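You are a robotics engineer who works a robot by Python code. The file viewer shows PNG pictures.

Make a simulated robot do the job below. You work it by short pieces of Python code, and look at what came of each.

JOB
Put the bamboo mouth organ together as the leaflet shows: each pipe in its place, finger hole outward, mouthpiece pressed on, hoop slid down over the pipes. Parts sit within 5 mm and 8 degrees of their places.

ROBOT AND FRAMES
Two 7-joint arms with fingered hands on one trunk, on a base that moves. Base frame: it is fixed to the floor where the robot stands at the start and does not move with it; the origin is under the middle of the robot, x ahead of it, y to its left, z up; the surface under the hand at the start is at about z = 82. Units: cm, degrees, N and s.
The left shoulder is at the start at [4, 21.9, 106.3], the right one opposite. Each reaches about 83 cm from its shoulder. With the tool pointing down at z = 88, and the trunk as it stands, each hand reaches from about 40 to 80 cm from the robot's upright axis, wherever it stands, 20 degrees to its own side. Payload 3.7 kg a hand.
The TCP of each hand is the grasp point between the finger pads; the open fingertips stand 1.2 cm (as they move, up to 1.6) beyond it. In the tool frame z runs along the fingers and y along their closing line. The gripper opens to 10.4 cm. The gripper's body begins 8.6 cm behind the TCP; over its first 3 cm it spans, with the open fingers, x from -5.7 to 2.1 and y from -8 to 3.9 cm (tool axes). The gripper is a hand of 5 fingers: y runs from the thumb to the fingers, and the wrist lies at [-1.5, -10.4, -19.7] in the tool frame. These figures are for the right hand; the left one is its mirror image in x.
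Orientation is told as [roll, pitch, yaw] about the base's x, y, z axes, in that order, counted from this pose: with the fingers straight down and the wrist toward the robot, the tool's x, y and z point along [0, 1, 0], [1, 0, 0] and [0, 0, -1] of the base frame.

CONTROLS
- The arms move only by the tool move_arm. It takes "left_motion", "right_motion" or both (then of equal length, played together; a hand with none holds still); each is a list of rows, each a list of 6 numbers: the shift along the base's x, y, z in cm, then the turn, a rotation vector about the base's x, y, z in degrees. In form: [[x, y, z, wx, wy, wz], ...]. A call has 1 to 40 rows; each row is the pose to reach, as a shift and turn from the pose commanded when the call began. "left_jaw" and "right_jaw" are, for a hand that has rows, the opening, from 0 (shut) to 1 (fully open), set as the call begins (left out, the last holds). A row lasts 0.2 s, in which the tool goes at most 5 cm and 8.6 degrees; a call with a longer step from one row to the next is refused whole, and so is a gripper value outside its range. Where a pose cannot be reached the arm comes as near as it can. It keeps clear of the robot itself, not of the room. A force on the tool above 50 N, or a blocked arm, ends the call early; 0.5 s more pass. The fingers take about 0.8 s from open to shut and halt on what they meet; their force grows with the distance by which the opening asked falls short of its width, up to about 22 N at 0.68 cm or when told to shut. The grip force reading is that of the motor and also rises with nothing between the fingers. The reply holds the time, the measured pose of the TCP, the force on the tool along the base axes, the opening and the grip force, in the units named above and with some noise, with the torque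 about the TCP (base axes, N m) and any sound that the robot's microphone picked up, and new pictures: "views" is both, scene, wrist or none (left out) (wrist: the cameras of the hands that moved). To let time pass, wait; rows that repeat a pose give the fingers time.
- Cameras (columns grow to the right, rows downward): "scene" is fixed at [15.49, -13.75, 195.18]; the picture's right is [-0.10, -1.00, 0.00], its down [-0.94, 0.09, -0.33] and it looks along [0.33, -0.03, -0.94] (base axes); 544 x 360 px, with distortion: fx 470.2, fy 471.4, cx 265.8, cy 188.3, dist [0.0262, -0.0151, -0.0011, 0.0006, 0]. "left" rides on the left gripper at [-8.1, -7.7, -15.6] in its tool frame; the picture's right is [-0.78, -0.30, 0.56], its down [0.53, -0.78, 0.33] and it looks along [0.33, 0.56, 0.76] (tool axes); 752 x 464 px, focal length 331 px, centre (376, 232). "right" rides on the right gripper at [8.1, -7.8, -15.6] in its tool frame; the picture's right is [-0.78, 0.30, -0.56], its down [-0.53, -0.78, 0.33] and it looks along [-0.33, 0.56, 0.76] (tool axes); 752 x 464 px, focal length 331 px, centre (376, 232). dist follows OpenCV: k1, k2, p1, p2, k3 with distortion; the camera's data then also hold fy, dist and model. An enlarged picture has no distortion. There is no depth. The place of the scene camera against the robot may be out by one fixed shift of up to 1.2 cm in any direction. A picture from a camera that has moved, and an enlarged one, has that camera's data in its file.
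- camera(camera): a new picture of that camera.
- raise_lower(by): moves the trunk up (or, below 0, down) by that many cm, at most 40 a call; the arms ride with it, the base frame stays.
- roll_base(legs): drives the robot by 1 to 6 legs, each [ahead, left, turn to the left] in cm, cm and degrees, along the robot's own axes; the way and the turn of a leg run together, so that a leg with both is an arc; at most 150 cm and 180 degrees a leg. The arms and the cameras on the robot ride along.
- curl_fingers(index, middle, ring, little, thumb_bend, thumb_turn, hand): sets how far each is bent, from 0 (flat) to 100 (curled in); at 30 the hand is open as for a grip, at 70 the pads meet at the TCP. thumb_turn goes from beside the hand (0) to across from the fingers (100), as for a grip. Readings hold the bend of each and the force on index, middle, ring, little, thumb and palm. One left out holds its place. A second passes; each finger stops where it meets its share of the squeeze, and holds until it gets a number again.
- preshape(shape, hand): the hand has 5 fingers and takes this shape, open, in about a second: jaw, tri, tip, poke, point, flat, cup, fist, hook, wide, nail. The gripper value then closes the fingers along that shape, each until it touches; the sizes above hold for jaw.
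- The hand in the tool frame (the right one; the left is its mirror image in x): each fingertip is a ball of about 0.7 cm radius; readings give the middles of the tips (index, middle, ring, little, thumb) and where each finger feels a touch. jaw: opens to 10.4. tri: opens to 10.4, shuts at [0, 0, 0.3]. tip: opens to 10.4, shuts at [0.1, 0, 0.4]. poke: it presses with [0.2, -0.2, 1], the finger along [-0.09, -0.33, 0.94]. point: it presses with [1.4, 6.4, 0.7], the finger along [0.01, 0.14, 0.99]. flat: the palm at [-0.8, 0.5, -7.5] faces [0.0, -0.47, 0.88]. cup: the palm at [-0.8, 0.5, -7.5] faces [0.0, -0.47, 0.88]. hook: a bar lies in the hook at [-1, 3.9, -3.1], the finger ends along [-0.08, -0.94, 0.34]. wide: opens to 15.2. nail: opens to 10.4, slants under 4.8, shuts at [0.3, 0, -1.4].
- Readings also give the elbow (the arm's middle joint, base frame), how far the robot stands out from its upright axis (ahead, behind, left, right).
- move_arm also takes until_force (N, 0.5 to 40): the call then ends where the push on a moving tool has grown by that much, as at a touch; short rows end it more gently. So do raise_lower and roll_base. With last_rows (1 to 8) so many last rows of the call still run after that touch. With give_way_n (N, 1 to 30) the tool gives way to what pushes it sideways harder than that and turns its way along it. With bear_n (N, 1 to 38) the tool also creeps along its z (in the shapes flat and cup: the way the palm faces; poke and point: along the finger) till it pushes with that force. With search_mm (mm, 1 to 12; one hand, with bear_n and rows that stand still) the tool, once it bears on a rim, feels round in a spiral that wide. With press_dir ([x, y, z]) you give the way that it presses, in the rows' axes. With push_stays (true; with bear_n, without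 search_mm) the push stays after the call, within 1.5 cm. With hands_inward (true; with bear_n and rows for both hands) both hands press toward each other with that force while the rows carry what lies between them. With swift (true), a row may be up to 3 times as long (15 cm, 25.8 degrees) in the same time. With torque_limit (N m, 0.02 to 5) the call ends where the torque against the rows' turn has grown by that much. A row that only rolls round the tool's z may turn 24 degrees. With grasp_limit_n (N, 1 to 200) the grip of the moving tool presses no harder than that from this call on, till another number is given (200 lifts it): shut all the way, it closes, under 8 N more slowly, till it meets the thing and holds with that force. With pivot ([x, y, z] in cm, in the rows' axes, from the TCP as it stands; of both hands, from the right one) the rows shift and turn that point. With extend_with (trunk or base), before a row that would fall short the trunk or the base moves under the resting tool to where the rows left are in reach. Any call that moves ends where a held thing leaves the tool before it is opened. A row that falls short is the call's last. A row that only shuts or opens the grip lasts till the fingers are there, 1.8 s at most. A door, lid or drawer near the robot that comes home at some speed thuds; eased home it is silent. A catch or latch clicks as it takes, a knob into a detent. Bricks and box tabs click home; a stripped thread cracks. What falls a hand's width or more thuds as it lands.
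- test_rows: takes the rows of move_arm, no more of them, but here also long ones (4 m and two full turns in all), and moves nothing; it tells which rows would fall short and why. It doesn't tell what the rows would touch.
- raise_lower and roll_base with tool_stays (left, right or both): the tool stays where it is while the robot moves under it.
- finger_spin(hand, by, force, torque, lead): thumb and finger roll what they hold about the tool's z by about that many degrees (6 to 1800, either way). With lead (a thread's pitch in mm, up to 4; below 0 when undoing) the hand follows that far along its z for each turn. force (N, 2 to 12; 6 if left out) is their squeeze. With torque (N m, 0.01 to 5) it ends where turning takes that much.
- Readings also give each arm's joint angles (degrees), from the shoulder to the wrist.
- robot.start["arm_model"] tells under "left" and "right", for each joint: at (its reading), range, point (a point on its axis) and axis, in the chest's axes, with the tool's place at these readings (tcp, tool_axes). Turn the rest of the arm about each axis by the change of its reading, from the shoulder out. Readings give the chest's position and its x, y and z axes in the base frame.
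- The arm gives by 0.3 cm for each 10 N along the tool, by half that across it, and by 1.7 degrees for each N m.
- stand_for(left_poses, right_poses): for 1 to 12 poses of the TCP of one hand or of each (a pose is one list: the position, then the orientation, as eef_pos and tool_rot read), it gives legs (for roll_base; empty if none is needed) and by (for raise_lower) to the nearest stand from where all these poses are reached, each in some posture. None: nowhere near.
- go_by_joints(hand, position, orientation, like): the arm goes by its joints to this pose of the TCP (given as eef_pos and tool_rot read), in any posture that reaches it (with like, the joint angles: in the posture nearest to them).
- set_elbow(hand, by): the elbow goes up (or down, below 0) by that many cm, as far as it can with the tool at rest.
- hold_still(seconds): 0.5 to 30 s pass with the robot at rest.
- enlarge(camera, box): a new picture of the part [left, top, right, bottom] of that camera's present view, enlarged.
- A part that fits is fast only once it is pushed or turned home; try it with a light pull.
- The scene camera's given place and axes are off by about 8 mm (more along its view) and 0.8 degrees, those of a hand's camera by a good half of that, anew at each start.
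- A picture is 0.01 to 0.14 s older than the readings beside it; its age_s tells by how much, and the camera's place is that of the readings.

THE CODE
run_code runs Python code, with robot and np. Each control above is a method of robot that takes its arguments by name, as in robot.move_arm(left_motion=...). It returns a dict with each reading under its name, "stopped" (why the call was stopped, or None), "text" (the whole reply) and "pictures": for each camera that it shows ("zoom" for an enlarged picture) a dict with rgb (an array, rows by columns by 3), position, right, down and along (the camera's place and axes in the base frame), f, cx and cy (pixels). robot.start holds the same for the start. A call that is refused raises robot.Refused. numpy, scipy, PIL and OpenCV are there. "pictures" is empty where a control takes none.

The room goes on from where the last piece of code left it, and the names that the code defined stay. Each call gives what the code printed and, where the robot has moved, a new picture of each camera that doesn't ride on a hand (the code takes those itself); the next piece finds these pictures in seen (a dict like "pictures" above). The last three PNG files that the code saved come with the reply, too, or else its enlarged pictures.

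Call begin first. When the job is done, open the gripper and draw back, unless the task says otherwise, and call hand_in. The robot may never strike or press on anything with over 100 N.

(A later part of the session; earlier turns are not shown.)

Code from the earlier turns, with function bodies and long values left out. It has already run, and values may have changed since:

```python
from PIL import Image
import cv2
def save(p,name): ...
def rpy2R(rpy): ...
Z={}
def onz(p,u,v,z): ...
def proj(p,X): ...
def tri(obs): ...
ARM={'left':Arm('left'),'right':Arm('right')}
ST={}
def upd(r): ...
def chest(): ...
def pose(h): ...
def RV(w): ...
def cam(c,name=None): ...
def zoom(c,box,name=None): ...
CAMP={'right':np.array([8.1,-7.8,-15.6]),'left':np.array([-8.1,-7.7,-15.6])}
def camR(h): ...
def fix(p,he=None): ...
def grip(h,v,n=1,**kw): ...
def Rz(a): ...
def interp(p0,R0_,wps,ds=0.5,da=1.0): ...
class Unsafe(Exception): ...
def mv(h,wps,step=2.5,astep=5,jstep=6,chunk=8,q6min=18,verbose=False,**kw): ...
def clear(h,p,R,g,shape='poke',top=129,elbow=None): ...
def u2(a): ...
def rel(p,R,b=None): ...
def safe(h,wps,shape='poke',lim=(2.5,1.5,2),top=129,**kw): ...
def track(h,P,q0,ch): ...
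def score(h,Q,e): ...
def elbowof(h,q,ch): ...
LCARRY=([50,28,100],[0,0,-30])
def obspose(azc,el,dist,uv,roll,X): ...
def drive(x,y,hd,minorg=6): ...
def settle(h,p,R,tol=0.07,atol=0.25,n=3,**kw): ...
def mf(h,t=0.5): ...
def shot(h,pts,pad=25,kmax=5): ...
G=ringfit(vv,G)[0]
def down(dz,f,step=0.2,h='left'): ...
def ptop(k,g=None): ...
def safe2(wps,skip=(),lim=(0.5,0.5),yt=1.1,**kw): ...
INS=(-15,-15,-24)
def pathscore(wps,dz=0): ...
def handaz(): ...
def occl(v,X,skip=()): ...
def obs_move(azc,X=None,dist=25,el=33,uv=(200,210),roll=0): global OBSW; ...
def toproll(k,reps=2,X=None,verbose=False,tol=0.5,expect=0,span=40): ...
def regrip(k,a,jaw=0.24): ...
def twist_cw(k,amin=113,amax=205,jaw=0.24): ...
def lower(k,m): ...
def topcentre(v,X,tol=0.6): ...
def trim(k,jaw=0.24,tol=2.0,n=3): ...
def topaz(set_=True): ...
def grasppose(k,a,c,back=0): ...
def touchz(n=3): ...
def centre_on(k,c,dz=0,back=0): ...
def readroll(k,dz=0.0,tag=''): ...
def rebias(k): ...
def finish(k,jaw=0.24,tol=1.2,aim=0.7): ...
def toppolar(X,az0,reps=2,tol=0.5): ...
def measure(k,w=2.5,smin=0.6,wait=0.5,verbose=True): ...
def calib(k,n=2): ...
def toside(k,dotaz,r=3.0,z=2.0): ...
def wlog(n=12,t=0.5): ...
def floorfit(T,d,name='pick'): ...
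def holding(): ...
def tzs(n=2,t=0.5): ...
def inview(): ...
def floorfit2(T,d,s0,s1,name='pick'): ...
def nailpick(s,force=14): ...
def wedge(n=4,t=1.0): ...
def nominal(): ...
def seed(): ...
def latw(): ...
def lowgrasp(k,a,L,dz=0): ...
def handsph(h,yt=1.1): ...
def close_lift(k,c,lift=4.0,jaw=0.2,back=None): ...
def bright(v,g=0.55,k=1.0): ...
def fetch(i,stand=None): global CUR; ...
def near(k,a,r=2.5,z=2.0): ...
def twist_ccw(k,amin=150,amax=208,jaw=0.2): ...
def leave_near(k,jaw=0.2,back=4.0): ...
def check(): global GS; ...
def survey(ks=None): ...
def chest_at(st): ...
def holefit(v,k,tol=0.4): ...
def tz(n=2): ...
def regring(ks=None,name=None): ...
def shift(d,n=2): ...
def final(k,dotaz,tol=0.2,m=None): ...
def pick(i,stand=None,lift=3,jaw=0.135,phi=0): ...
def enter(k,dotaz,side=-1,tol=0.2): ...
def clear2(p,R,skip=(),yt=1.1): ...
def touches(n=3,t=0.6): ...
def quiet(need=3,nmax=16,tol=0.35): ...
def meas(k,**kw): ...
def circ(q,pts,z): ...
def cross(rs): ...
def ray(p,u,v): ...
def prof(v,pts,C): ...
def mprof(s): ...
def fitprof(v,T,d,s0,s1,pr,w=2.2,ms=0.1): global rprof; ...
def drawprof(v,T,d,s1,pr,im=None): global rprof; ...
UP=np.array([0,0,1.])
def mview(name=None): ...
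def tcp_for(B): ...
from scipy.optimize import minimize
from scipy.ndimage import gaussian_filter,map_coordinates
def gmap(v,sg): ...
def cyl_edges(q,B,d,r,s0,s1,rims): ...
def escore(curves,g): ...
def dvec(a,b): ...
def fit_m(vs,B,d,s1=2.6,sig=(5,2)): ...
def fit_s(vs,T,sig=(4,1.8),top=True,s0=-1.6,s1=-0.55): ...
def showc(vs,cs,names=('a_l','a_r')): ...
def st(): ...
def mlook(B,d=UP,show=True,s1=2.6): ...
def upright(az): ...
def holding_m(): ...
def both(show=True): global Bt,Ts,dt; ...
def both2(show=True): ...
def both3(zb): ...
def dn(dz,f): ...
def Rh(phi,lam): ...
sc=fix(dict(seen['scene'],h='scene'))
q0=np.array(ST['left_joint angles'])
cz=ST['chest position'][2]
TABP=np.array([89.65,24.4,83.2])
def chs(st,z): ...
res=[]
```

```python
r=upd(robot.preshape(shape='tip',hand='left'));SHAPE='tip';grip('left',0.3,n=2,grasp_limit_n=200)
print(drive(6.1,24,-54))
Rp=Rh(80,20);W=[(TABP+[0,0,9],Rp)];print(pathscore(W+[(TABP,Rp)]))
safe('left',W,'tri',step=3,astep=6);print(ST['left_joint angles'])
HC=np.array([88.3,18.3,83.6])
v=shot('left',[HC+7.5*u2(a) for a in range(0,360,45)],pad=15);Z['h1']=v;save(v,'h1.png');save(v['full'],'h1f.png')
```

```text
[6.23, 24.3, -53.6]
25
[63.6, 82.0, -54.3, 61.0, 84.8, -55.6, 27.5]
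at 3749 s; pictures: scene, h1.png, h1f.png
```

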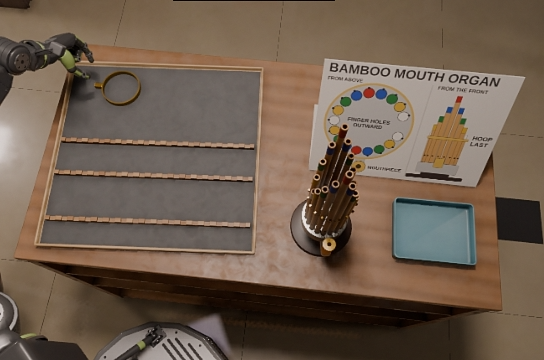

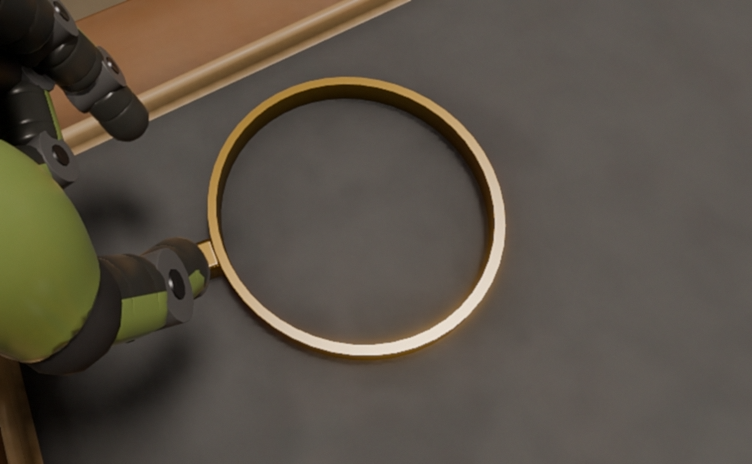

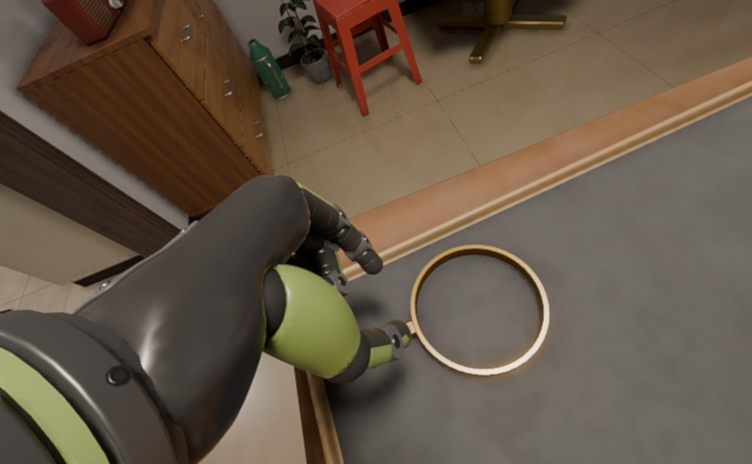

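```python
def hshot(C,pad=12): return shot('left',[C+7.4*u2(a) for a in range(0,360,45)],pad=pad)
VH=[Z['h1']]
for d_ in([0,0,5.0],[-3.5,3.0,6.5],[3,2.5,7]):
    mv('left',[(TABP+d_,Rp)],step=1.5);upd(robot.hold_still(seconds=0.5));VH.append(hshot(HC))
def hoop_curves(q,C,n,ri=4.82,ro=5.14,hh=1.3,N=72):
    """C: centre of the top face"""
    a=np.cross(n,[0,1.,0]);a/=np.linalg.norm(a);b=np.cross(n,a);A=np.linspace(0,2*np.pi,N,endpoint=False);E=np.cos(A)[:,None]*a+np.sin(A)[:,None]*b;T=np.cross(n,E);o=q['position'];out=[]
    for r,dz,kind in((ri,0,0),(ro,0,0),(ri,-hh,-1),(ro,-hh,1)):
        X=C+r*E+dz*n;w=o-X;w/=np.linalg.norm(w,axis=1)[:,None];vis=np.ones(N,bool) if kind==0 else kind*(w*E).sum(1)>0.12
        uv=proj(q,X);t=proj(q,X+0.05*T)-uv;t/=np.linalg.norm(t,axis=1)[:,None];out.append((uv,t,vis))
    return out
def hscore(cv,g):
    s=0
    for uv,t,vis in cv:
        e=np.zeros(len(uv))
        for k in range(3): e+=(map_coordinates(g[0][...,k],[uv[:,1],uv[:,0]],order=1)*t[:,1]-map_coordinates(g[1][...,k],[uv[:,1],uv[:,0]],order=1)*t[:,0])**2
        s+=(np.tanh(np.sqrt(e)/0.3)*vis).sum()/len(uv)
    return s
def hdraw(v,cv,name,extra=None):
    im=np.ascontiguousarray(bright(v,0.7,1.25))
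    for uv,t,vis in cv:
        for u,w in uv[vis]: cv2.circle(im,(int(round(u)),int(round(w))),1,(0,255,0),-1)
    if extra is not None:
        for u,w in extra: cv2.circle(im,(int(round(u)),int(round(w))),1,(0,255,255),-1)
    Image.fromarray(im).save(name+'.png')
Q_=[fix(v) for v in VH];x=np.r_[HC,4.82,5.14,1.3]
for sg in(7,3.5,1.5):
    g=[gmap(v,sg) for v in VH];f=lambda x:-sum(hscore(hoop_curves(q,x[:3],UP,*(x[3:] if sg<3 else (4.82,5.14,1.3))),gg) for q,gg in zip(Q_,g))
    o=minimize(f,x,method='Nelder-Mead',options=dict(initial_simplex=np.vstack([x,x+np.diag([.2,.2,.2,.03,.03,.1])*sg/5]),xatol=2e-3,fatol=1e-3));x=o.x
    if sg>3: x[3:]=(4.82,5.14,1.3)
    print(x,o.fun)
HX=x.copy()
for i in(1,2,3): hdraw(VH[i],hoop_curves(Q_[i],x[:3],UP,*x[3:]),'h%d'%i)
```

```text
[88.56 18.31 83.6   4.82  5.14  1.3 ] -9.417196843487975
[88.61 18.37 83.84  4.82  5.14  1.3 ] -9.708977148993062
[88.52 18.45 84.11  4.77  5.1   1.29] -8.748102628440929
at 3754 s; pictures: scene, h1.png, h2.png, h3.png
```

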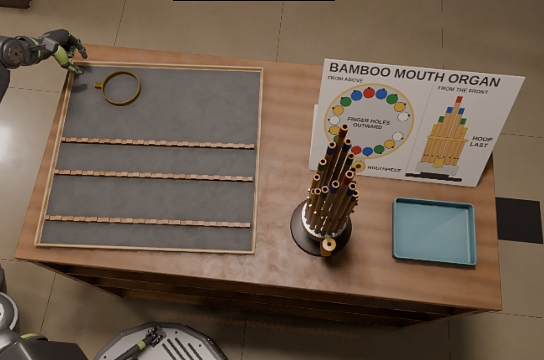

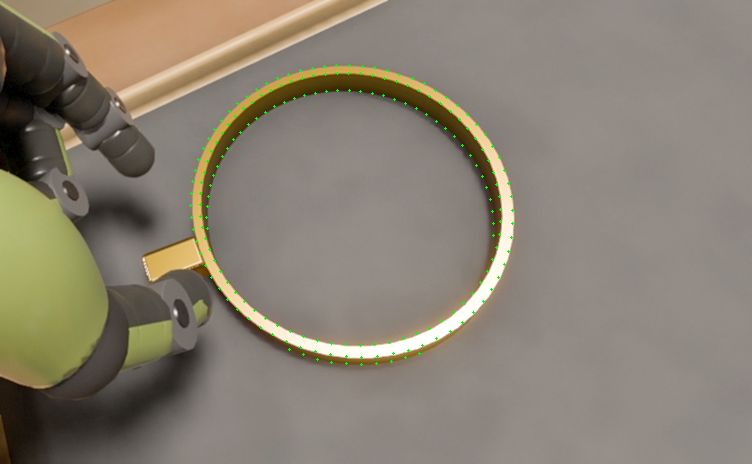

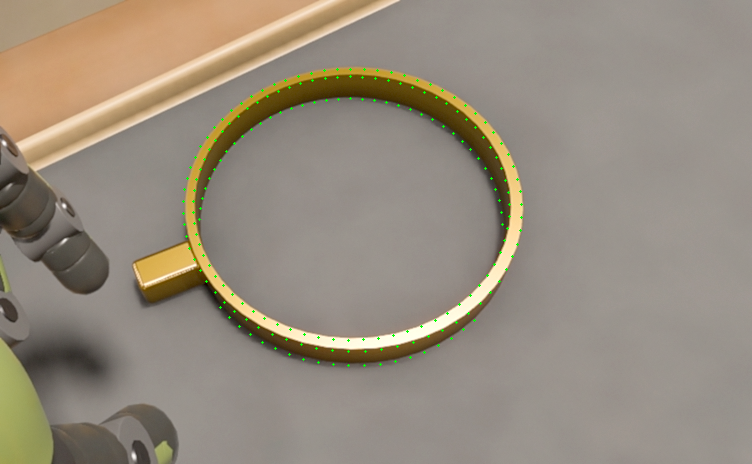

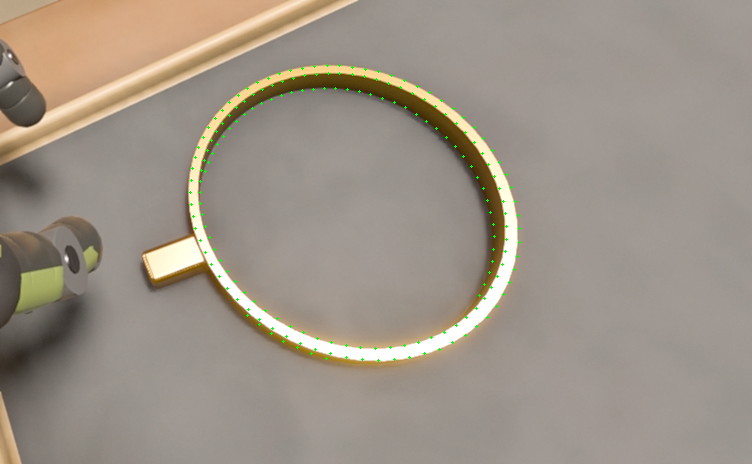

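```python
pts={'o1':[(142,257),(133,264),(142,254)],'o2':[(153,280),(143,286),(154,280)],'i1':[(193,238),(187,242),(193,236)],'i2':[(203,261),(199,265),(204,262)]}
TC={}
for k,l in pts.items():
    X,e=tri([(Q_[i+1],*l[i]) for i in range(3)]);TC[k]=np.mean([onz(Q_[i+1],*l[i],83.8) for i in range(3)],0);print(k,X,TC[k],np.hypot(*(TC[k]-HX[:3])[:2]))
m=(TC['o1']+TC['o2'])/2;mi=(TC['i1']+TC['i2'])/2
print('az',np.degrees(np.arctan2(*(m-mi)[1::-1])),np.degrees(np.arctan2(*(m-HX[:3])[1::-1])),'w',np.linalg.norm(TC['o1']-TC['o2']),np.linalg.norm(TC['i1']-TC['i2']),'mid',(m+mi)/2)
v=VH[2];b=zoom('left',[330,250,480,343],'tabz')
```

```text
o1 [90.56 25.27 83.82] [90.56 25.27 83.8 ] 7.114404614489871
o2 [89.58 25.37 83.95] [89.64 25.37 83.8 ] 7.005603485523152
i1 [90.07 23.4  84.03] [90.16 23.39 83.8 ] 5.1976992884096
i2 [89.17 23.55 84.01] [89.24 23.53 83.8 ] 5.130768032407106
az 77.82424201650794 77.00413483868911 w 0.9285805824311604 0.9316944543115782 mid [89.9  24.39 83.8 ]
at 3754 s; pictures: tabz.png
```

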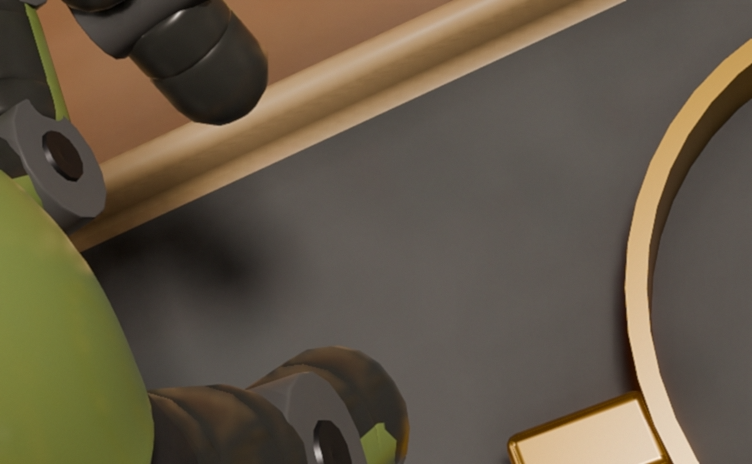

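```python
PHI=77.3;Rp=Rh(PHI,20);PIN=np.r_[HX[:2],0]+6.0*u2(PHI)
def tcp_h(z): return PIN+[0,0,z]-0.38*Rp[:,2]
grip('left',0.27,n=2)
mv('left',[(tcp_h(87.5),Rp),(tcp_h(85.2),Rp)],step=1.0,until_force=3);print(settle('left',tcp_h(85.2),Rp))
v=shot('left',[PIN+[0,0,83.5]+2.6*u2(a) for a in range(0,360,90)],pad=20);save(v,'t0.png')
r=down(2.1,2,step=0.15);st();print(mf('left'),ST['left_fingertips'])
p,R=pose('left');print([np.round(p+R@t,2) for t in np.array(ST['left_fingertips'])[[0,4]]])
v=shot('left',[PIN+[0,0,83.5]+2.6*u2(a) for a in range(0,360,90)],pad=20);save(v,'t1.png')
```

```text
(array([-0.01, -0.02,  0.05]), array([-0. , -0. , -0.2]))
down 1.60 of 2.1 F [-0.7, -0.6, 0.2] stop True []
[89.99 24.46 83.91] [None, None, None, None, [0.55, -2.38, 1.22]] [0.0, 0.0, 0.1, 0.0, 0.4, 0.0] 2.88
[0.31 0.09 0.56] [[-0.19, 2.17, 0.4], [0.84, -0.41, -4.84], [2.52, -0.75, -5.54], [3.61, -0.79, -6.27], [-0.03, -2.25, 0.23]]
[array([92.04, 23.71, 83.6 ]), array([87.77, 24.88, 83.7 ])]
at 3763 s; pictures: scene, t0.png, t1.png
```

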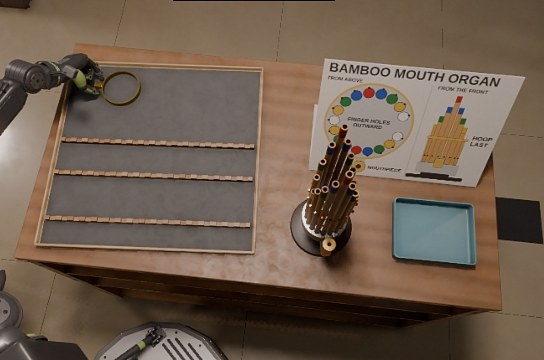

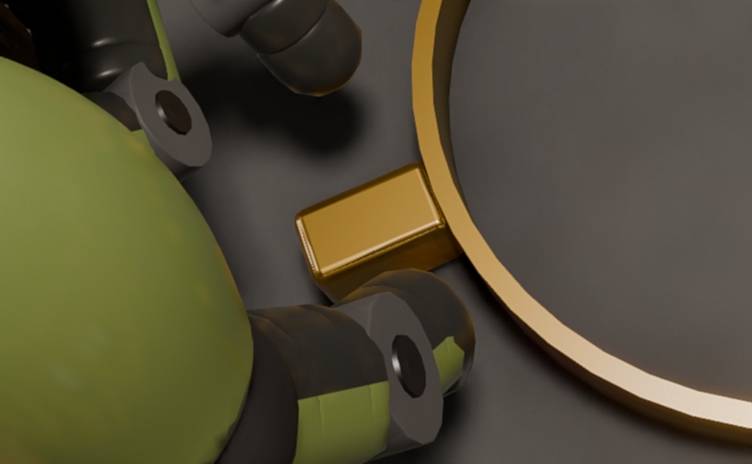

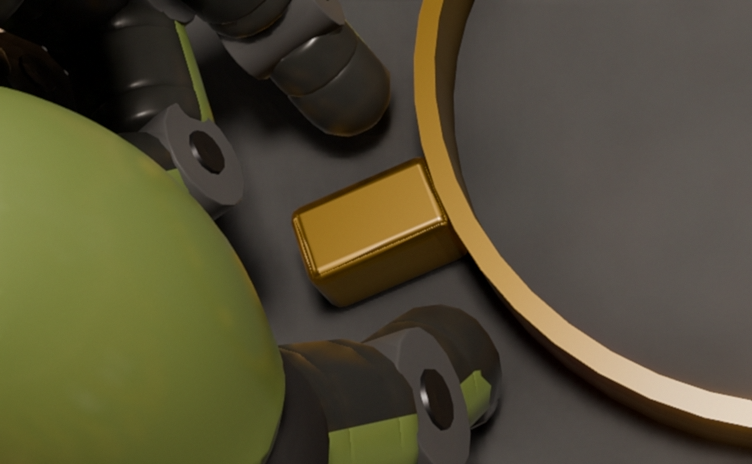

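```python
HRI,HRO,HH=4.80,5.125,1.3
def fit_h(vs,C,n,sig=(8,4,1.8)):
    Q=[fix(v) for v in vs];x=np.r_[C,n[0]/n[2],n[1]/n[2]]
    for sg in sig:
        g=[gmap(v,sg) for v in vs];f=lambda x:-sum(hscore(hoop_curves(q,x[:3],dvec(x[3],x[4]),HRI,HRO,HH),gg) for q,gg in zip(Q,g))
        o=minimize(f,x,method='Nelder-Mead',options=dict(initial_simplex=np.vstack([x,x+np.diag([.2,.2,.2,.04,.04])*sg/5]),xatol=2e-3,fatol=5e-4,maxfev=900));x=o.x
    return x[:3],dvec(x[3],x[4]),round(-o.fun,2)
def hlook(C,n=UP,name='h1',sig=(8,4,1.8)):
    v=shot('left',[C+6.2*u2(a) for a in range(0,360,45)],pad=14);C_,n_,s_=fit_h([v],C,n,sig);hdraw(v,hoop_curves(fix(v),C_,n_,HRI,HRO,HH),name)
    p,R=pose('left');ph=np.degrees(np.arctan2(R[1,0],R[0,0]));t=np.degrees([n_@u2(ph),n_@u2(ph+90)])
    print('C',C_,'tilt toward tab/side',np.round(t,1),s_,'in tool',R.T@(C_-p));return C_,n_
C0,n0=hlook(HX[:3]-[0,0,0.1])
r=grip('left',0.14,n=2);st();r=grip('left',0.0,n=4);st();print(mf('left'),ST['left_fingertips'])
C1,n1=hlook(C0,n0)
r=shift([0,0,0.8],n=5);st();print(mf('left'))
C1,n1=hlook(C1+[0,0,0.6],n1,'h2')
```

```text
C [88.51 18.42 83.98] tilt toward tab/side [ 0.1 -0.4] 2.45 in tool [-5.89 -0.12  2.07]
[90.   24.49 83.92] [[-0.09, 0.65, 0.32], None, None, None, [0.0, -0.52, 0.19]] [4.0, 0.0, 0.0, 0.1, 3.7, 0.1] 1.4
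[90.01 24.49 83.9 ] [[-0.05, 0.58, 0.31], None, None, None, [-0.05, -0.59, 0.13]] [18.0, 0.0, 0.1, 0.0, 17.7, 0.0] 1.28
[0.1  0.   0.31] [[-0.09, 0.99, 0.29], [0.88, -0.2, -5.77], [2.51, -0.5, -6.51], [3.7, -0.5, -7.12], [0.05, -0.99, 0.17]]
C [88.53 18.42 83.97] tilt toward tab/side [ 0.3 -0.4] 2.45 in tool [-5.89 -0.13  2.07]
[89.91 24.49 84.68] [[-0.09, 0.67, 0.31], None, None, None, [0.02, -0.58, 0.27]] [17.7, 0.0, 0.0, 0.1, 17.7, 0.0] 1.28
[-0.26  0.06 -0.81]
C [88.49 18.43 84.28] tilt toward tab/side [-4.  -0.3] 2.4 in tool [-5.7  -0.01  2.52]
at 3768 s; pictures: scene, h1.png, h2.png
```

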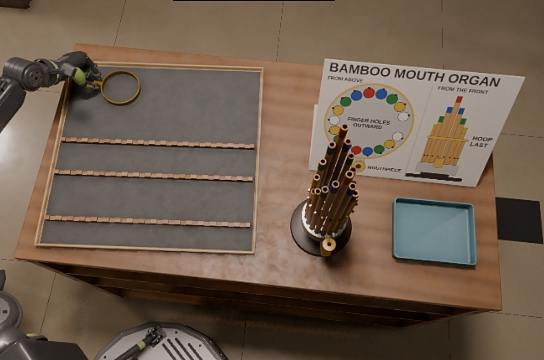

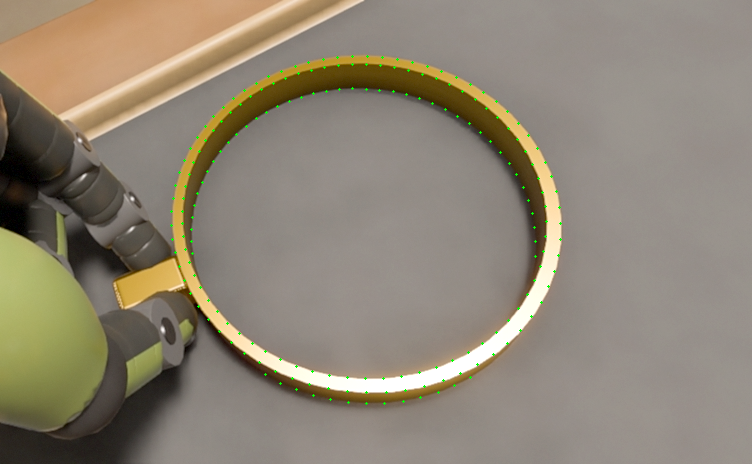

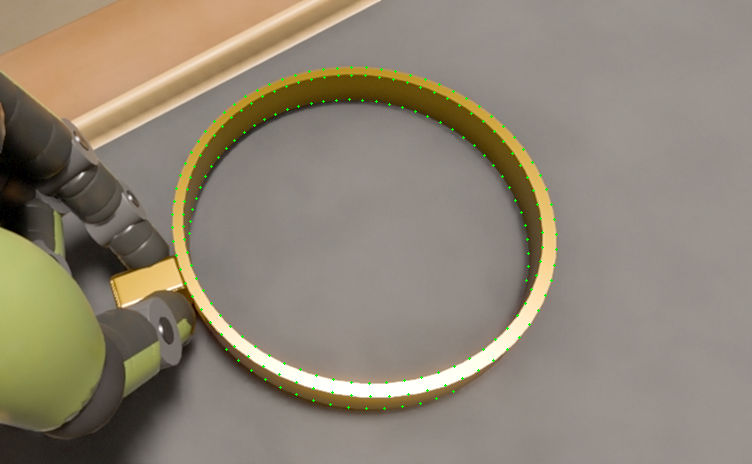

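```python
r=shift([0,0,0.8],n=5);st();print(mf('left',1.0),ST['left_torque'])
C1,n1=hlook(C1+[0,0,0.5],n1,'h2')
upd(robot.hold_still(seconds=2));C1,n1=hlook(C1,n1,'h2')
```

```text
[89.8  24.5  85.59] [[-0.13, 0.61, 0.38], None, None, None, [-0.03, -0.63, 0.21]] [17.6, 0.1, 0.0, 0.1, 17.6, 0.1] 1.28
[-0.05  0.06 -0.6 ] [0.01, 0.0, 0.0]
C [88.59 18.35 85.  ] tilt toward tab/side [-5.9 -1.2] 2.43 in tool [-5.68  0.21  2.66]
C [88.52 18.38 84.97] tilt toward tab/side [-6.  -0.9] 2.44 in tool [-5.66  0.14  2.68]
at 3772 s; pictures: scene, h2.png
```

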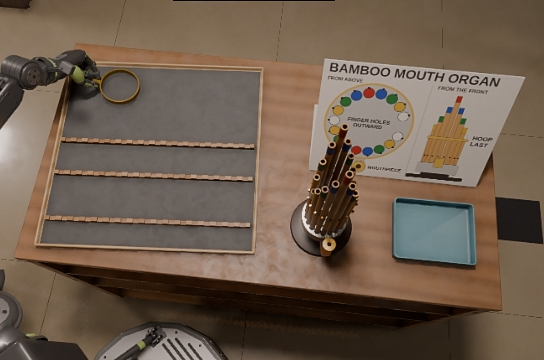

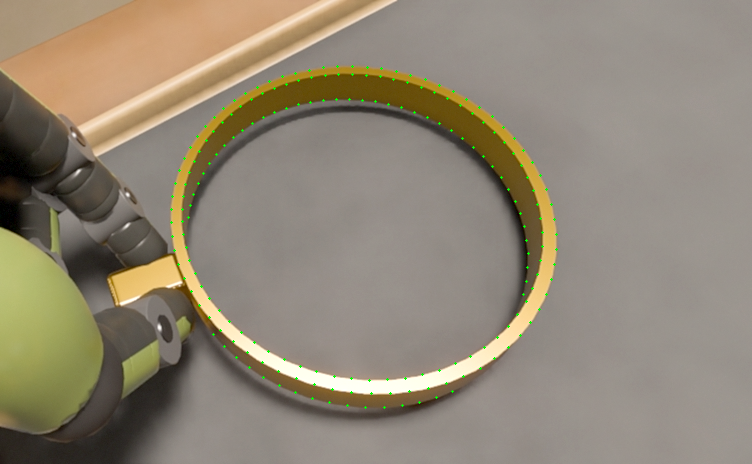

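```python
r=shift([0,0,1.0],n=4);C1=C1+[0,0,1]
for i in range(5):
    upd(robot.move_arm(left_motion=[[0,-.8,0.3,0,0,0],[0,-1.6,0.9,0,0,0],[-.6,-.8,0.3,0,0,0],[0,0,0,0,0,0],[0,0,0,0,0,0]]))
    upd(robot.hold_still(seconds=4));st();C1,n1=hlook(C1,n1,'h2',sig=(5,1.8))
v=shot('left',[PIN+[0,0,86.3]+1.8*u2(a) for a in range(0,360,90)],pad=14,kmax=6);Image.fromarray(bright(v,0.6,1.3)).save('t1.png')
```

```text
[89.89 24.44 86.49] [[-0.11, 0.74, 0.34], None, None, None, [-0.07, -0.47, 0.18]] [18.6, 0.0, 0.0, 0.0, 18.7, 0.1] 1.28
C [88.54 18.5  86.01] tilt toward tab/side [-6.3 -1.3] 2.5 in tool [-5.55  0.02  2.53]
[89.9  24.5  86.52] [[-0.04, 0.7, 0.16], None, None, None, [-0.13, -0.66, 0.17]] [18.7, 0.1, 0.0, 0.0, 18.7, 0.0] 1.28
C [88.45 18.49 85.99] tilt toward tab/side [-6.3 -0.6] 2.5 in tool [-5.63 -0.06  2.61]
[89.88 24.62 86.55] [[-0.08, 0.57, 0.21], None, None, None, [-0.14, -0.64, 0.23]] [18.5, 0.0, 0.0, 0.1, 18.5, 0.0] 1.29
C [88.51 18.48 85.96] tilt toward tab/side [-6.3 -0.7] 2.5 in tool [-5.71  0.05  2.71]
[89.85 24.63 86.54] [[-0.09, 0.65, 0.22], None, None, None, [-0.06, -0.57, 0.2]] [18.5, 0.0, 0.0, 0.1, 18.4, 0.0] 1.29
C [88.51 18.5  85.92] tilt toward tab/side [-6.4 -0.7] 2.5 in tool [-5.69  0.07  2.73]
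[90.04 24.7  86.5 ] [[-0.04, 0.61, 0.11], None, None, None, [-0.12, -0.51, 0.17]] [18.5, 0.1, 0.0, 0.0, 18.4, 0.1] 1.29
C [88.5  18.43 85.94] tilt toward tab/side [-6.7 -0.8] 2.5 in tool [-5.88 -0.09  2.73]
at 3800 s; pictures: scene, h2.png, t1.png
```

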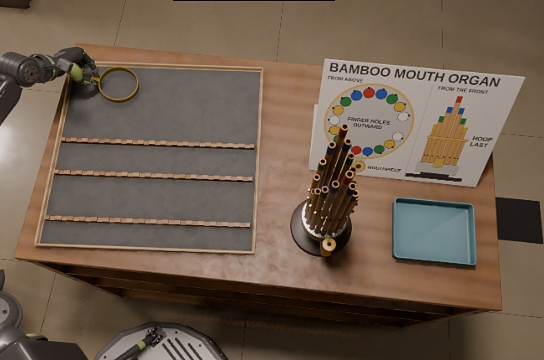

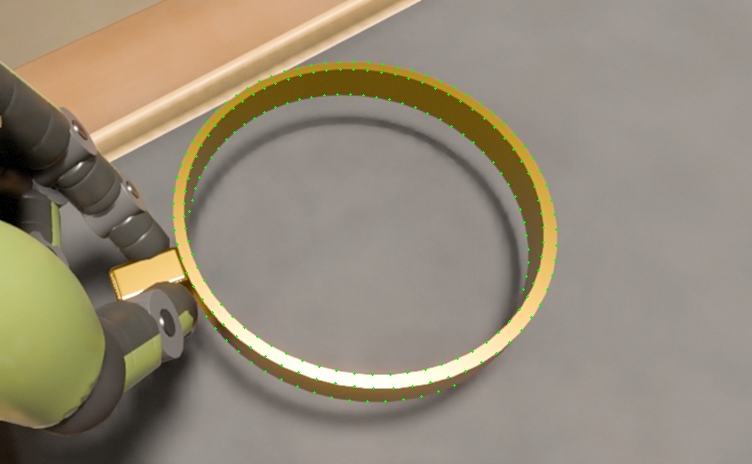

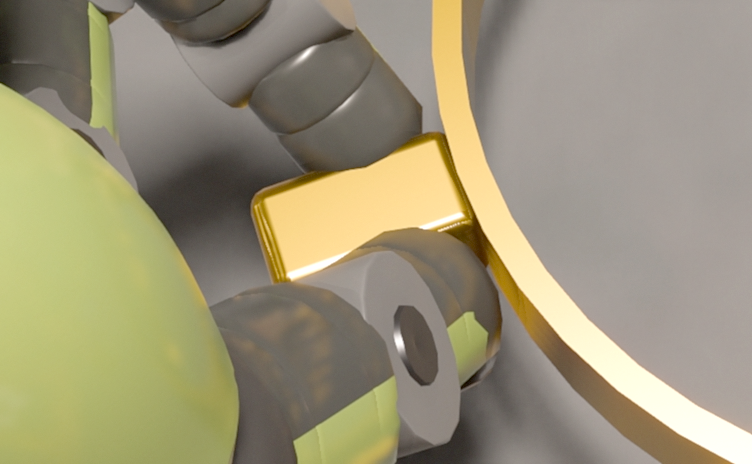

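```python
p,R=pose('left');Ct=np.array([-5.7,0.03,2.68]);nt=R.T@n1
def level(phi):
    R_=Rh(phi,26);d=R_@nt;w=np.cross(d,UP);return RV(np.degrees(np.arcsin(np.linalg.norm(w)))*w/max(1e-9,np.linalg.norm(w)))@R_
def holding_h():
    f=ST['left_finger forces'];t=np.array(ST['left_fingertips'],float);w=t[0,1]-t[4,1]
    if min(f[0],f[4])<4 or not 1.7<w<2.6: raise Unsafe('grip lost? %s %s'%(f,w))
bh=ST['robot x, y, heading'][2]
W=[(p+[0,-0.5,2],R),(p+[-2,-3,5],level(77)),(rel([53,34,92],np.eye(3))[0],level(bh+104))]
print(W[-1][0],pathscore(W))
safe('left',W,'tri',step=1.6,astep=4,chunk=30);st();holding_h()
p,R=pose('left');C1,n1=hlook(p+R@Ct,R@nt)
print(drive(*INS));st();holding_h()
p,R=pose('left');C1,n1=hlook(p+R@Ct,R@nt,'h2');print(ST['left_joint angles'],ST['chest position'])
```

```text
[65.06  1.83 92.  ] 32
[64.85  1.74 92.04] [[-0.13, 0.59, 0.21], None, None, None, [-0.02, -0.7, 0.34]] [17.4, 0.0, 0.0, 0.0, 17.4, 0.0] 1.27
C [60.97 -3.25 91.82] tilt toward tab/side [-2.1  0.8] 2.48 in tool [-5.54  0.19  3.05]
[-15.42, -15.2, -24.6]
[46.81 -6.04 91.91] [[-0.04, 0.53, 0.14], None, None, None, [-0.13, -0.52, 0.15]] [17.1, 0.0, 0.0, 0.1, 17.1, 0.0] 1.27
C [ 45.68 -12.04  91.62] tilt toward tab/side [-2.4  0.8] 2.45 in tool [-5.32 -0.08  3.01]
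[57.5, 74.6, -51.1, 103.7, 75.4, -54.7, 51.2] [-15.52, -15.16, 108.73]
at 3809 s; pictures: scene, h1.png, h2.png
```

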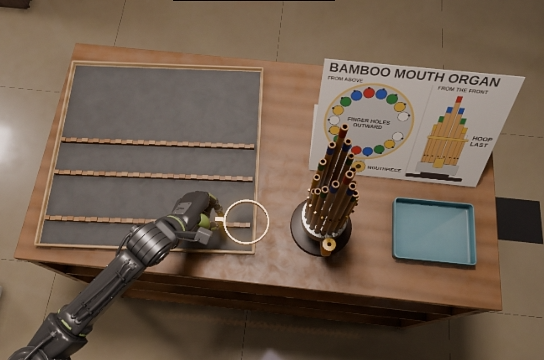

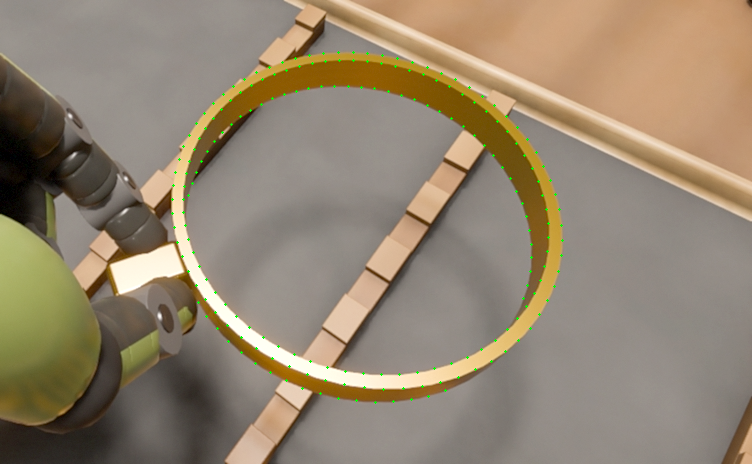

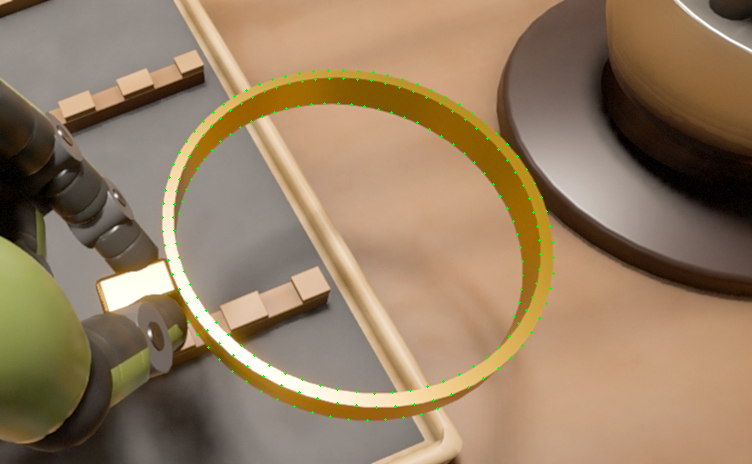

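```python
def toolpose(v):
    M=np.array([v['right'],v['down'],v['along']],float).T;u,s,vt=np.linalg.svd(M);M=u@vt;return np.array(v['position']),M
def hlook(C=None,n=None,name='h1',sig=(8,4,1.8)):
    global Ct,nt
    p,R=pose('left');C=p+R@Ct if C is None else C;n=R@nt if n is None else n
    v=shot('left',[C+6.2*u2(a) for a in range(0,360,45)],pad=14);C_,n_,s_=fit_h([v],C,n,sig);hdraw(v,hoop_curves(fix(v),C_,n_,HRI,HRO,HH),name)
    o,M=toolpose(v['full']);Rt=M@camR('left').T;pt=o-Rt@CAMP['left'];Ct=Rt.T@(C_-pt);nt=Rt.T@n_
    ph=np.degrees(np.arctan2(Rt[1,0],Rt[0,0]));t=np.degrees([n_@u2(ph),n_@u2(ph+90)]);tp=np.mean(np.array(ST['left_fingertips'])[[0,4]],0)
    print('C',C_,'tilt tab/side',np.round(t,1),s_,'in tool',Ct,'tips below top %.2f at r %.2f'%((Ct-tp)@nt,np.linalg.norm(np.cross(Ct-tp,nt))));Z['hv']=v;return C_,n_
for i in range(3):
    C1,n1=hlook();upd(robot.hold_still(seconds=3));st()
p,R=pose('left');v=shot('left',[p+0.38*R[:,2]+1.8*u2(a) for a in range(0,360,90)],pad=14,kmax=6);Image.fromarray(bright(v,0.6,1.3)).save('t1.png')
```

```text
C [ 45.68 -12.03  91.63] tilt tab/side [-2.4  0.7] 2.45 in tool [-5.45 -0.01  2.89] tips below top 0.28 at r 6.01
[46.67 -6.18 92.  ] [[-0.19, 0.64, 0.22], None, None, None, [-0.07, -0.59, 0.21]] [18.2, 0.0, 0.1, 0.1, 18.3, 0.0] 1.27
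C [ 45.46 -12.31  91.78] tilt tab/side [-2.2  0.7] 2.45 in tool [-5.43 -0.05  2.9 ] tips below top 0.25 at r 6.00
[46.67 -6.18 92.  ] [[-0.1, 0.55, 0.2], None, None, None, [-0.14, -0.54, 0.27]] [18.3, 0.0, 0.0, 0.0, 18.2, 0.0] 1.27
C [ 45.46 -12.28  91.87] tilt tab/side [-2.3 -0.6] 2.4 in tool [-5.44 -0.05  2.81] tips below top 0.34 at r 5.96
[46.67 -6.19 92.  ] [[-0.1, 0.63, 0.19], None, None, None, [-0.11, -0.55, 0.23]] [18.2, 0.0, 0.1, 0.1, 18.2, 0.0] 1.27
at 3818 s; pictures: scene, h1.png, t1.png
```

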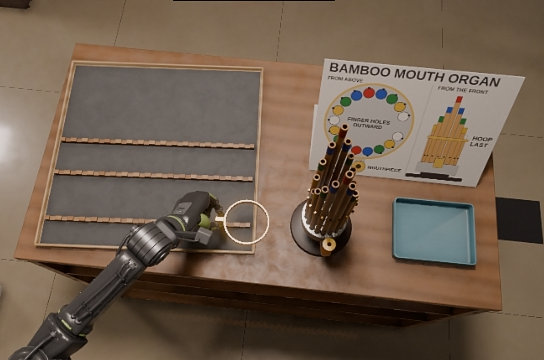

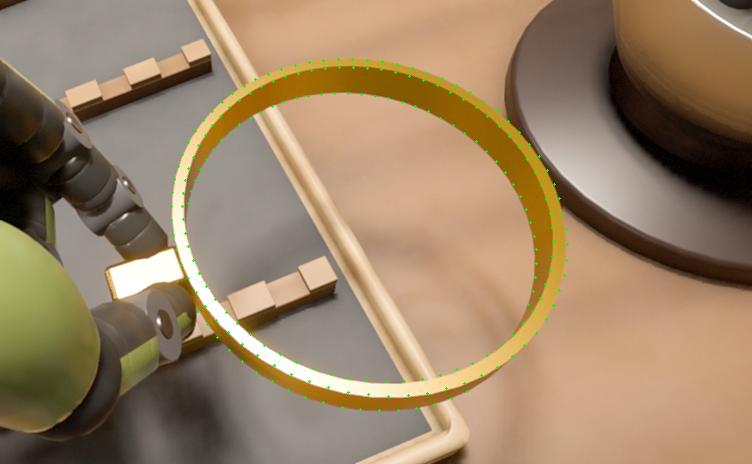

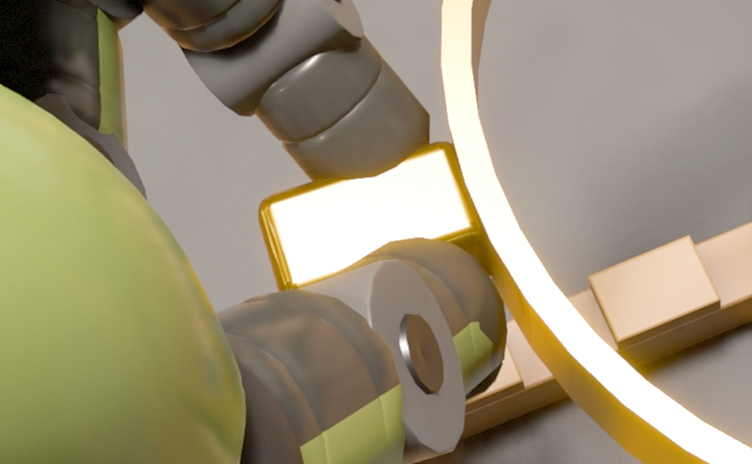

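```python
b=ST['robot x, y, heading'];cz=ST['chest position'][2];DZ=121.5-cz;ch=(chest()[0]+[0,0,DZ],chest()[1])
c0=pose('right');c0=(c0[0]+[0,0,DZ],c0[1]);qr=np.array(ST['right_joint angles']);out=[]
for azc in(205,220,235,250):
  for el,dist,zx in((15,28,119),(25,27,117),(8,28,119)):
    for roll in(0,-20,20):
      for uv in((200,210),(250,160)):
        W=obspose(azc,el,dist,uv,roll,np.r_[G[:2],zx]);P=interp(*c0,[W],4,8);Q,e=track('right',P,qr,ch);cl=np.min([clear('right',a,b_,G) for a,b_ in P],0)
        out.append((round(score('right',Q,e)),azc,el,dist,zx,roll,uv,np.round(cl,1)))
out.sort(key=lambda o:(-o[1],-o[0]))
for azc in(205,220,235,250):
    for o in [o for o in out if o[1]==azc][:5]: print(o)
cl_=pose('left');cl_=(cl_[0]+[0,0,DZ],cl_[1]);ql=np.array(ST['left_joint angles'])
for phi in(60,70,80,86):
    Rl=level(phi);top=np.r_[G[:2],130.8]-Rl@Ct
    W=[(np.r_[cl_[0][:2]+[-1,-3],top[2]+0.7],Rl),(top+[0,0,.7],Rl),(top-[0,0,24.5],Rl)]
    Q,e=track('left',interp(*cl_,W,2,4),ql,ch);print(phi,round(score('left',Q,e)),np.round(Q[-1]),[round(float(clear2(top-[0,0,d_],Rl,yt=1.0)[0]),1) for d_ in(0,6,12,18,24.5)])
```

```text
(31, 205, 25, 27, 117, 0, (250, 160), array([ 8.7, 27.7, 30.2]))
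(31, 205, 25, 27, 117, -20, (250, 160), array([ 8.2, 28.2, 30. ]))
(31, 205, 25, 27, 117, 20, (200, 210), array([ 9.9, 27.6, 30.6]))
(31, 205, 25, 27, 117, 20, (250, 160), array([ 8.6, 26.9, 31.1]))
(30, 205, 25, 27, 117, 0, (200, 210), array([ 9.6, 28.2, 30.1]))
(33, 220, 25, 27, 117, 0, (250, 160), array([ 8.7, 27.4, 25.9]))
(33, 220, 25, 27, 117, -20, (250, 160), array([ 8.2, 27.9, 25.9]))
(33, 220, 25, 27, 117, 20, (250, 160), array([ 8.6, 26.6, 27.1]))
(30, 220, 15, 28, 119, -20, (250, 160), array([ 9.3, 28.1, 26.9]))
(29, 220, 25, 27, 117, -20, (200, 210), array([ 8.6, 28.4, 26.4]))
(35, 235, 15, 28, 119, 20, (200, 210), array([10.6, 26.9, 21.8]))
(34, 235, 25, 27, 117, 20, (200, 210), array([ 9.9, 26.9, 21.7]))
(32, 235, 15, 28, 119, 20, (250, 160), array([ 9. , 26.4, 22.9]))
(31, 235, 8, 28, 119, 20, (250, 160), array([ 8.5, 25.7, 21.8]))
(30, 235, 25, 27, 117, 20, (250, 160), array([ 8.6, 26.4, 22.9]))
(-1, 250, 15, 28, 119, 0, (200, 210), array([10.6, 27.5, 17.6]))
(-1, 250, 15, 28, 119, 0, (250, 160), array([ 9.5, 26.9, 18.1]))
(-1, 250, 15, 28, 119, -20, (200, 210), array([10.1, 28.1, 19.4]))
(-1, 250, 15, 28, 119, -20, (250, 160), array([ 9.3, 27.6, 19. ]))
(-1, 250, 15, 28, 119, 20, (200, 210), array([10.6, 26.6, 17.4]))
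60 20 [ 68.  43. -53.  82.  76. -62.  34.] [3.7, 2.4, 1.0, 0.6, 0.6]
70 21 [ 68.  46. -55.  91.  66. -62.  53.] [4.3, 2.9, 1.3, 0.6, 0.6]
80 20 [ 68.  47. -57.  99.  55. -66.  71.] [4.9, 3.5, 1.9, 0.7, 0.7]
86 19 [ 68.  47. -59. 103.  50. -70.  81.] [5.2, 3.8, 2.1, 0.8, 0.8]
at 3818 s; pictures: none, as the robot has not moved
```

```python
r=upd(robot.raise_lower(by=float(DZ)));print(r['stopped'],ST['chest position']);st();holding_h()
W=obspose(235,15,28,(200,210),20,np.r_[G[:2],119]);OBSW=[W];safe('right',[W],step=3,astep=6,chunk=30)
C1,n1=hlook();Rl=level(80);top=np.r_[G[:2],130.8]-Rl@Ct;p,R=pose('left')
W=[(np.r_[p[:2]+[-1,-3],top[2]+0.7],Rl)];print(pathscore(W+[(top,Rl),(top-[0,0,24.5],Rl)]))
safe('left',W,'tri',step=1.6,astep=4,chunk=30);st();holding_h();C1,n1=hlook()
v=cam('right','r0')
```

```text
None [-15.4, -15.17, 121.51]
[ 46.74  -6.09 104.67] [[-0.15, 0.66, 0.2], None, None, None, [-0.09, -0.55, 0.21]] [18.1, 0.0, 0.0, 0.0, 18.2, 0.0] 1.27
C [ 45.82 -12.3  104.57] tilt tab/side [-3.   0.2] 2.44 in tool [-5.44  0.04  2.94] tips below top 0.29 at r 6.02
19
[ 45.86  -9.11 131.45] [[-0.04, 0.58, 0.17], None, None, None, [-0.02, -0.63, 0.2]] [18.1, 0.1, 0.0, 0.0, 18.2, 0.1] 1.26
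C [ 44.62 -15.41 131.3 ] tilt tab/side [-1.4 -0.3] 2.43 in tool [-5.38  0.03  3.01] tips below top 0.34 at r 6.00
at 3828 s; pictures: scene, h1.png, r0.png
```

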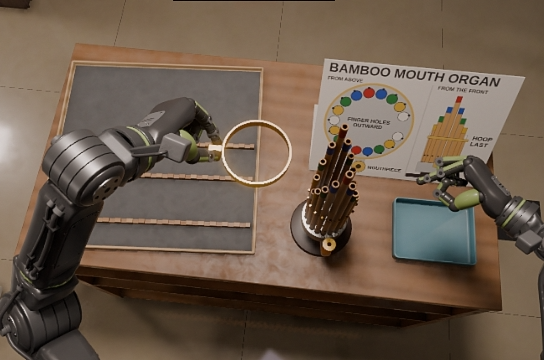

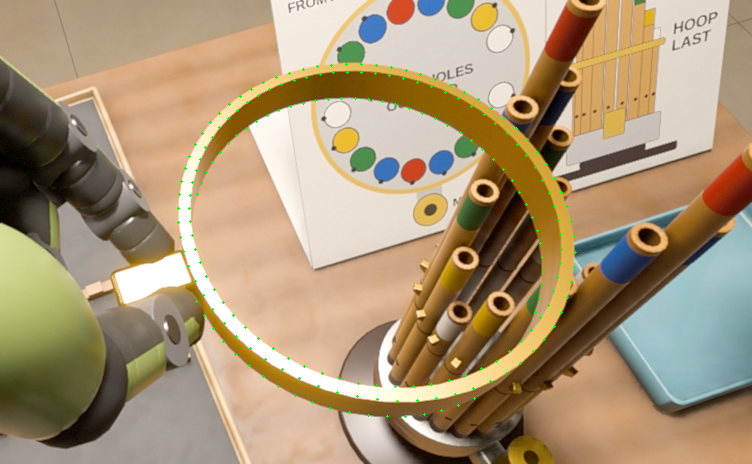

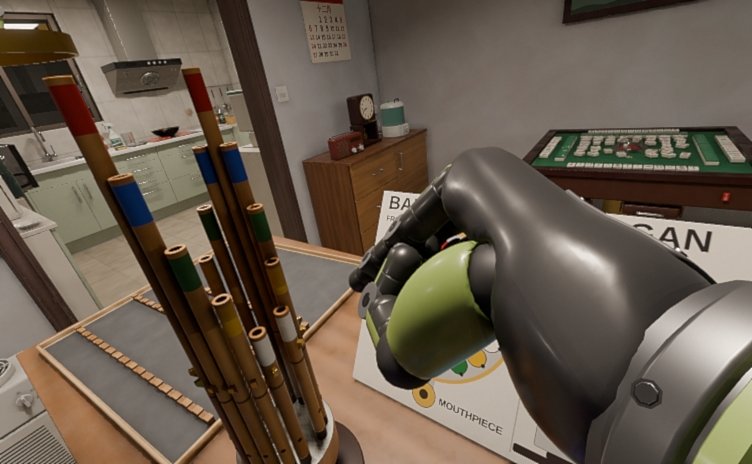

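```python
print([np.round(ptop(k),2) for k in(4,5,6,12,13,14)])
def top_curves(q,T,N=20):
    A=np.linspace(0,2*np.pi,N,endpoint=False);E=np.c_[np.cos(A),np.sin(A),0*A];Tn=np.c_[-np.sin(A),np.cos(A),0*A];X=T+0.37*E;uv=proj(q,X);t=proj(q,X+0.02*Tn)-uv;t/=np.linalg.norm(t,axis=1)[:,None];return uv,t
def find_top(v,T,rng=0.6):
    """dark bore inside a light rim, searched in the level plane through T"""
    q=fix(v);Y=gaussian_filter(np.log(v['rgb'].astype(float).mean(2)+12),0.8);A=np.linspace(0,2*np.pi,20,endpoint=False);E=np.c_[np.cos(A),np.sin(A),0*A]
    def sc(D):
        P=(T+D)[:,None,:];f=lambda r:map_coordinates(Y,proj(q,(P+r*E).reshape(-1,3)).T[::-1],order=1,cval=3).reshape(len(D),-1)
        return np.tanh((f(0.45)-f(0.27))/1.0).mean(1)+0.3*np.tanh((f(0.52)-f(0.68))/0.7).mean(1)
    g=np.arange(-rng,rng+.01,0.05);D=np.array([[a,b,0] for a in g for b in g]);d=D[sc(D).argmax()]
    g=np.arange(-.08,.081,0.01);D=d+np.array([[a,b,0] for a in g for b in g]);s=sc(D);w=np.maximum(s-s.max()+0.03,0);return T+(D*w[:,None]).sum(0)/w.sum(),s.max()
def tops(v,ks,name='h1',off=np.zeros(3),rng=0.5):
    im=np.array(Image.open(name+'.png'));out={}
    for k in ks:
        T,s=find_top(v,ptop(k)+off,rng);out[k]=(T,s);uv,_=top_curves(fix(v),T)
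        for u,w in uv: cv2.circle(im,(int(round(u)),int(round(w))),1,(0,255,255) if s>0.6 else(255,0,0),-1)
    Image.fromarray(im).save(name+'.png');print({k:(np.round((T-ptop(k))[:2],2).tolist(),round(float(s),2)) for k,(T,s) in out.items()});return out
Rl=level(80);top=np.r_[G[:2],131.0]-Rl@Ct
safe2([(top+[0,6,0.4],Rl),(top,Rl)],yt=1.0,step=1.2,astep=3,chunk=30,until_force=3);st();holding_h();upd(robot.hold_still(seconds=0.5))
C1,n1=hlook();TP=tops(Z['hv'],range(1,18))
vr=shot('right',[np.r_[G[:2],z_]+6*u2(a) for a in range(0,360,90) for z_ in(125,132)],pad=8);hdraw(vr,hoop_curves(fix(vr),C1,n1,HRI,HRO,HH),'h2')
```

```text
[array([ 48.88, -30.97, 122.22]), array([ 48.98, -29.55, 127.87]), array([ 48.58, -28.19, 122.22]), array([ 41.53, -27.72, 122.22]), array([ 40.96, -29.01, 127.87]), array([ 40.86, -30.43, 122.22])]
[ 45.9  -23.92 130.94] [[-0.08, 0.6, 0.23], None, None, None, [-0.2, -0.62, 0.16]] [17.5, 0.0, 0.0, 0.0, 17.5, 0.0] 1.3
C [ 45.05 -30.32 131.01] tilt tab/side [-0.8 -1.7] 2.48 in tool [-5.4   0.37  3.12] tips below top 0.34 at r 5.99
{1: ([0.58, -0.28], 0.65), 2: ([0.42, -0.21], 0.85), 3: ([0.38, -0.14], 1.02), 4: ([0.33, -0.11], 1.11), 5: ([0.18, -0.03], 0.97), 6: ([0.32, -0.12], 1.15), 7: ([0.34, -0.18], 1.15), 8: ([0.4, -0.19], 1.15), 9: ([0.45, -0.19], 1.05), 10: ([0.42, -0.19], 1.1), 11: ([0.36, -0.16], 1.12), 12: ([0.33, -0.12], 1.18), 13: ([-0.42, 0.42], 0.39), 14: ([0.28, -0.12], 0.54), 15: ([0.47, -0.51], 0.56), 16: ([-0.47, -0.05], 0.54), 17: ([-0.36, -0.2], 0.18)}
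at 3836 s; pictures: scene, h1.png, h2.png
```

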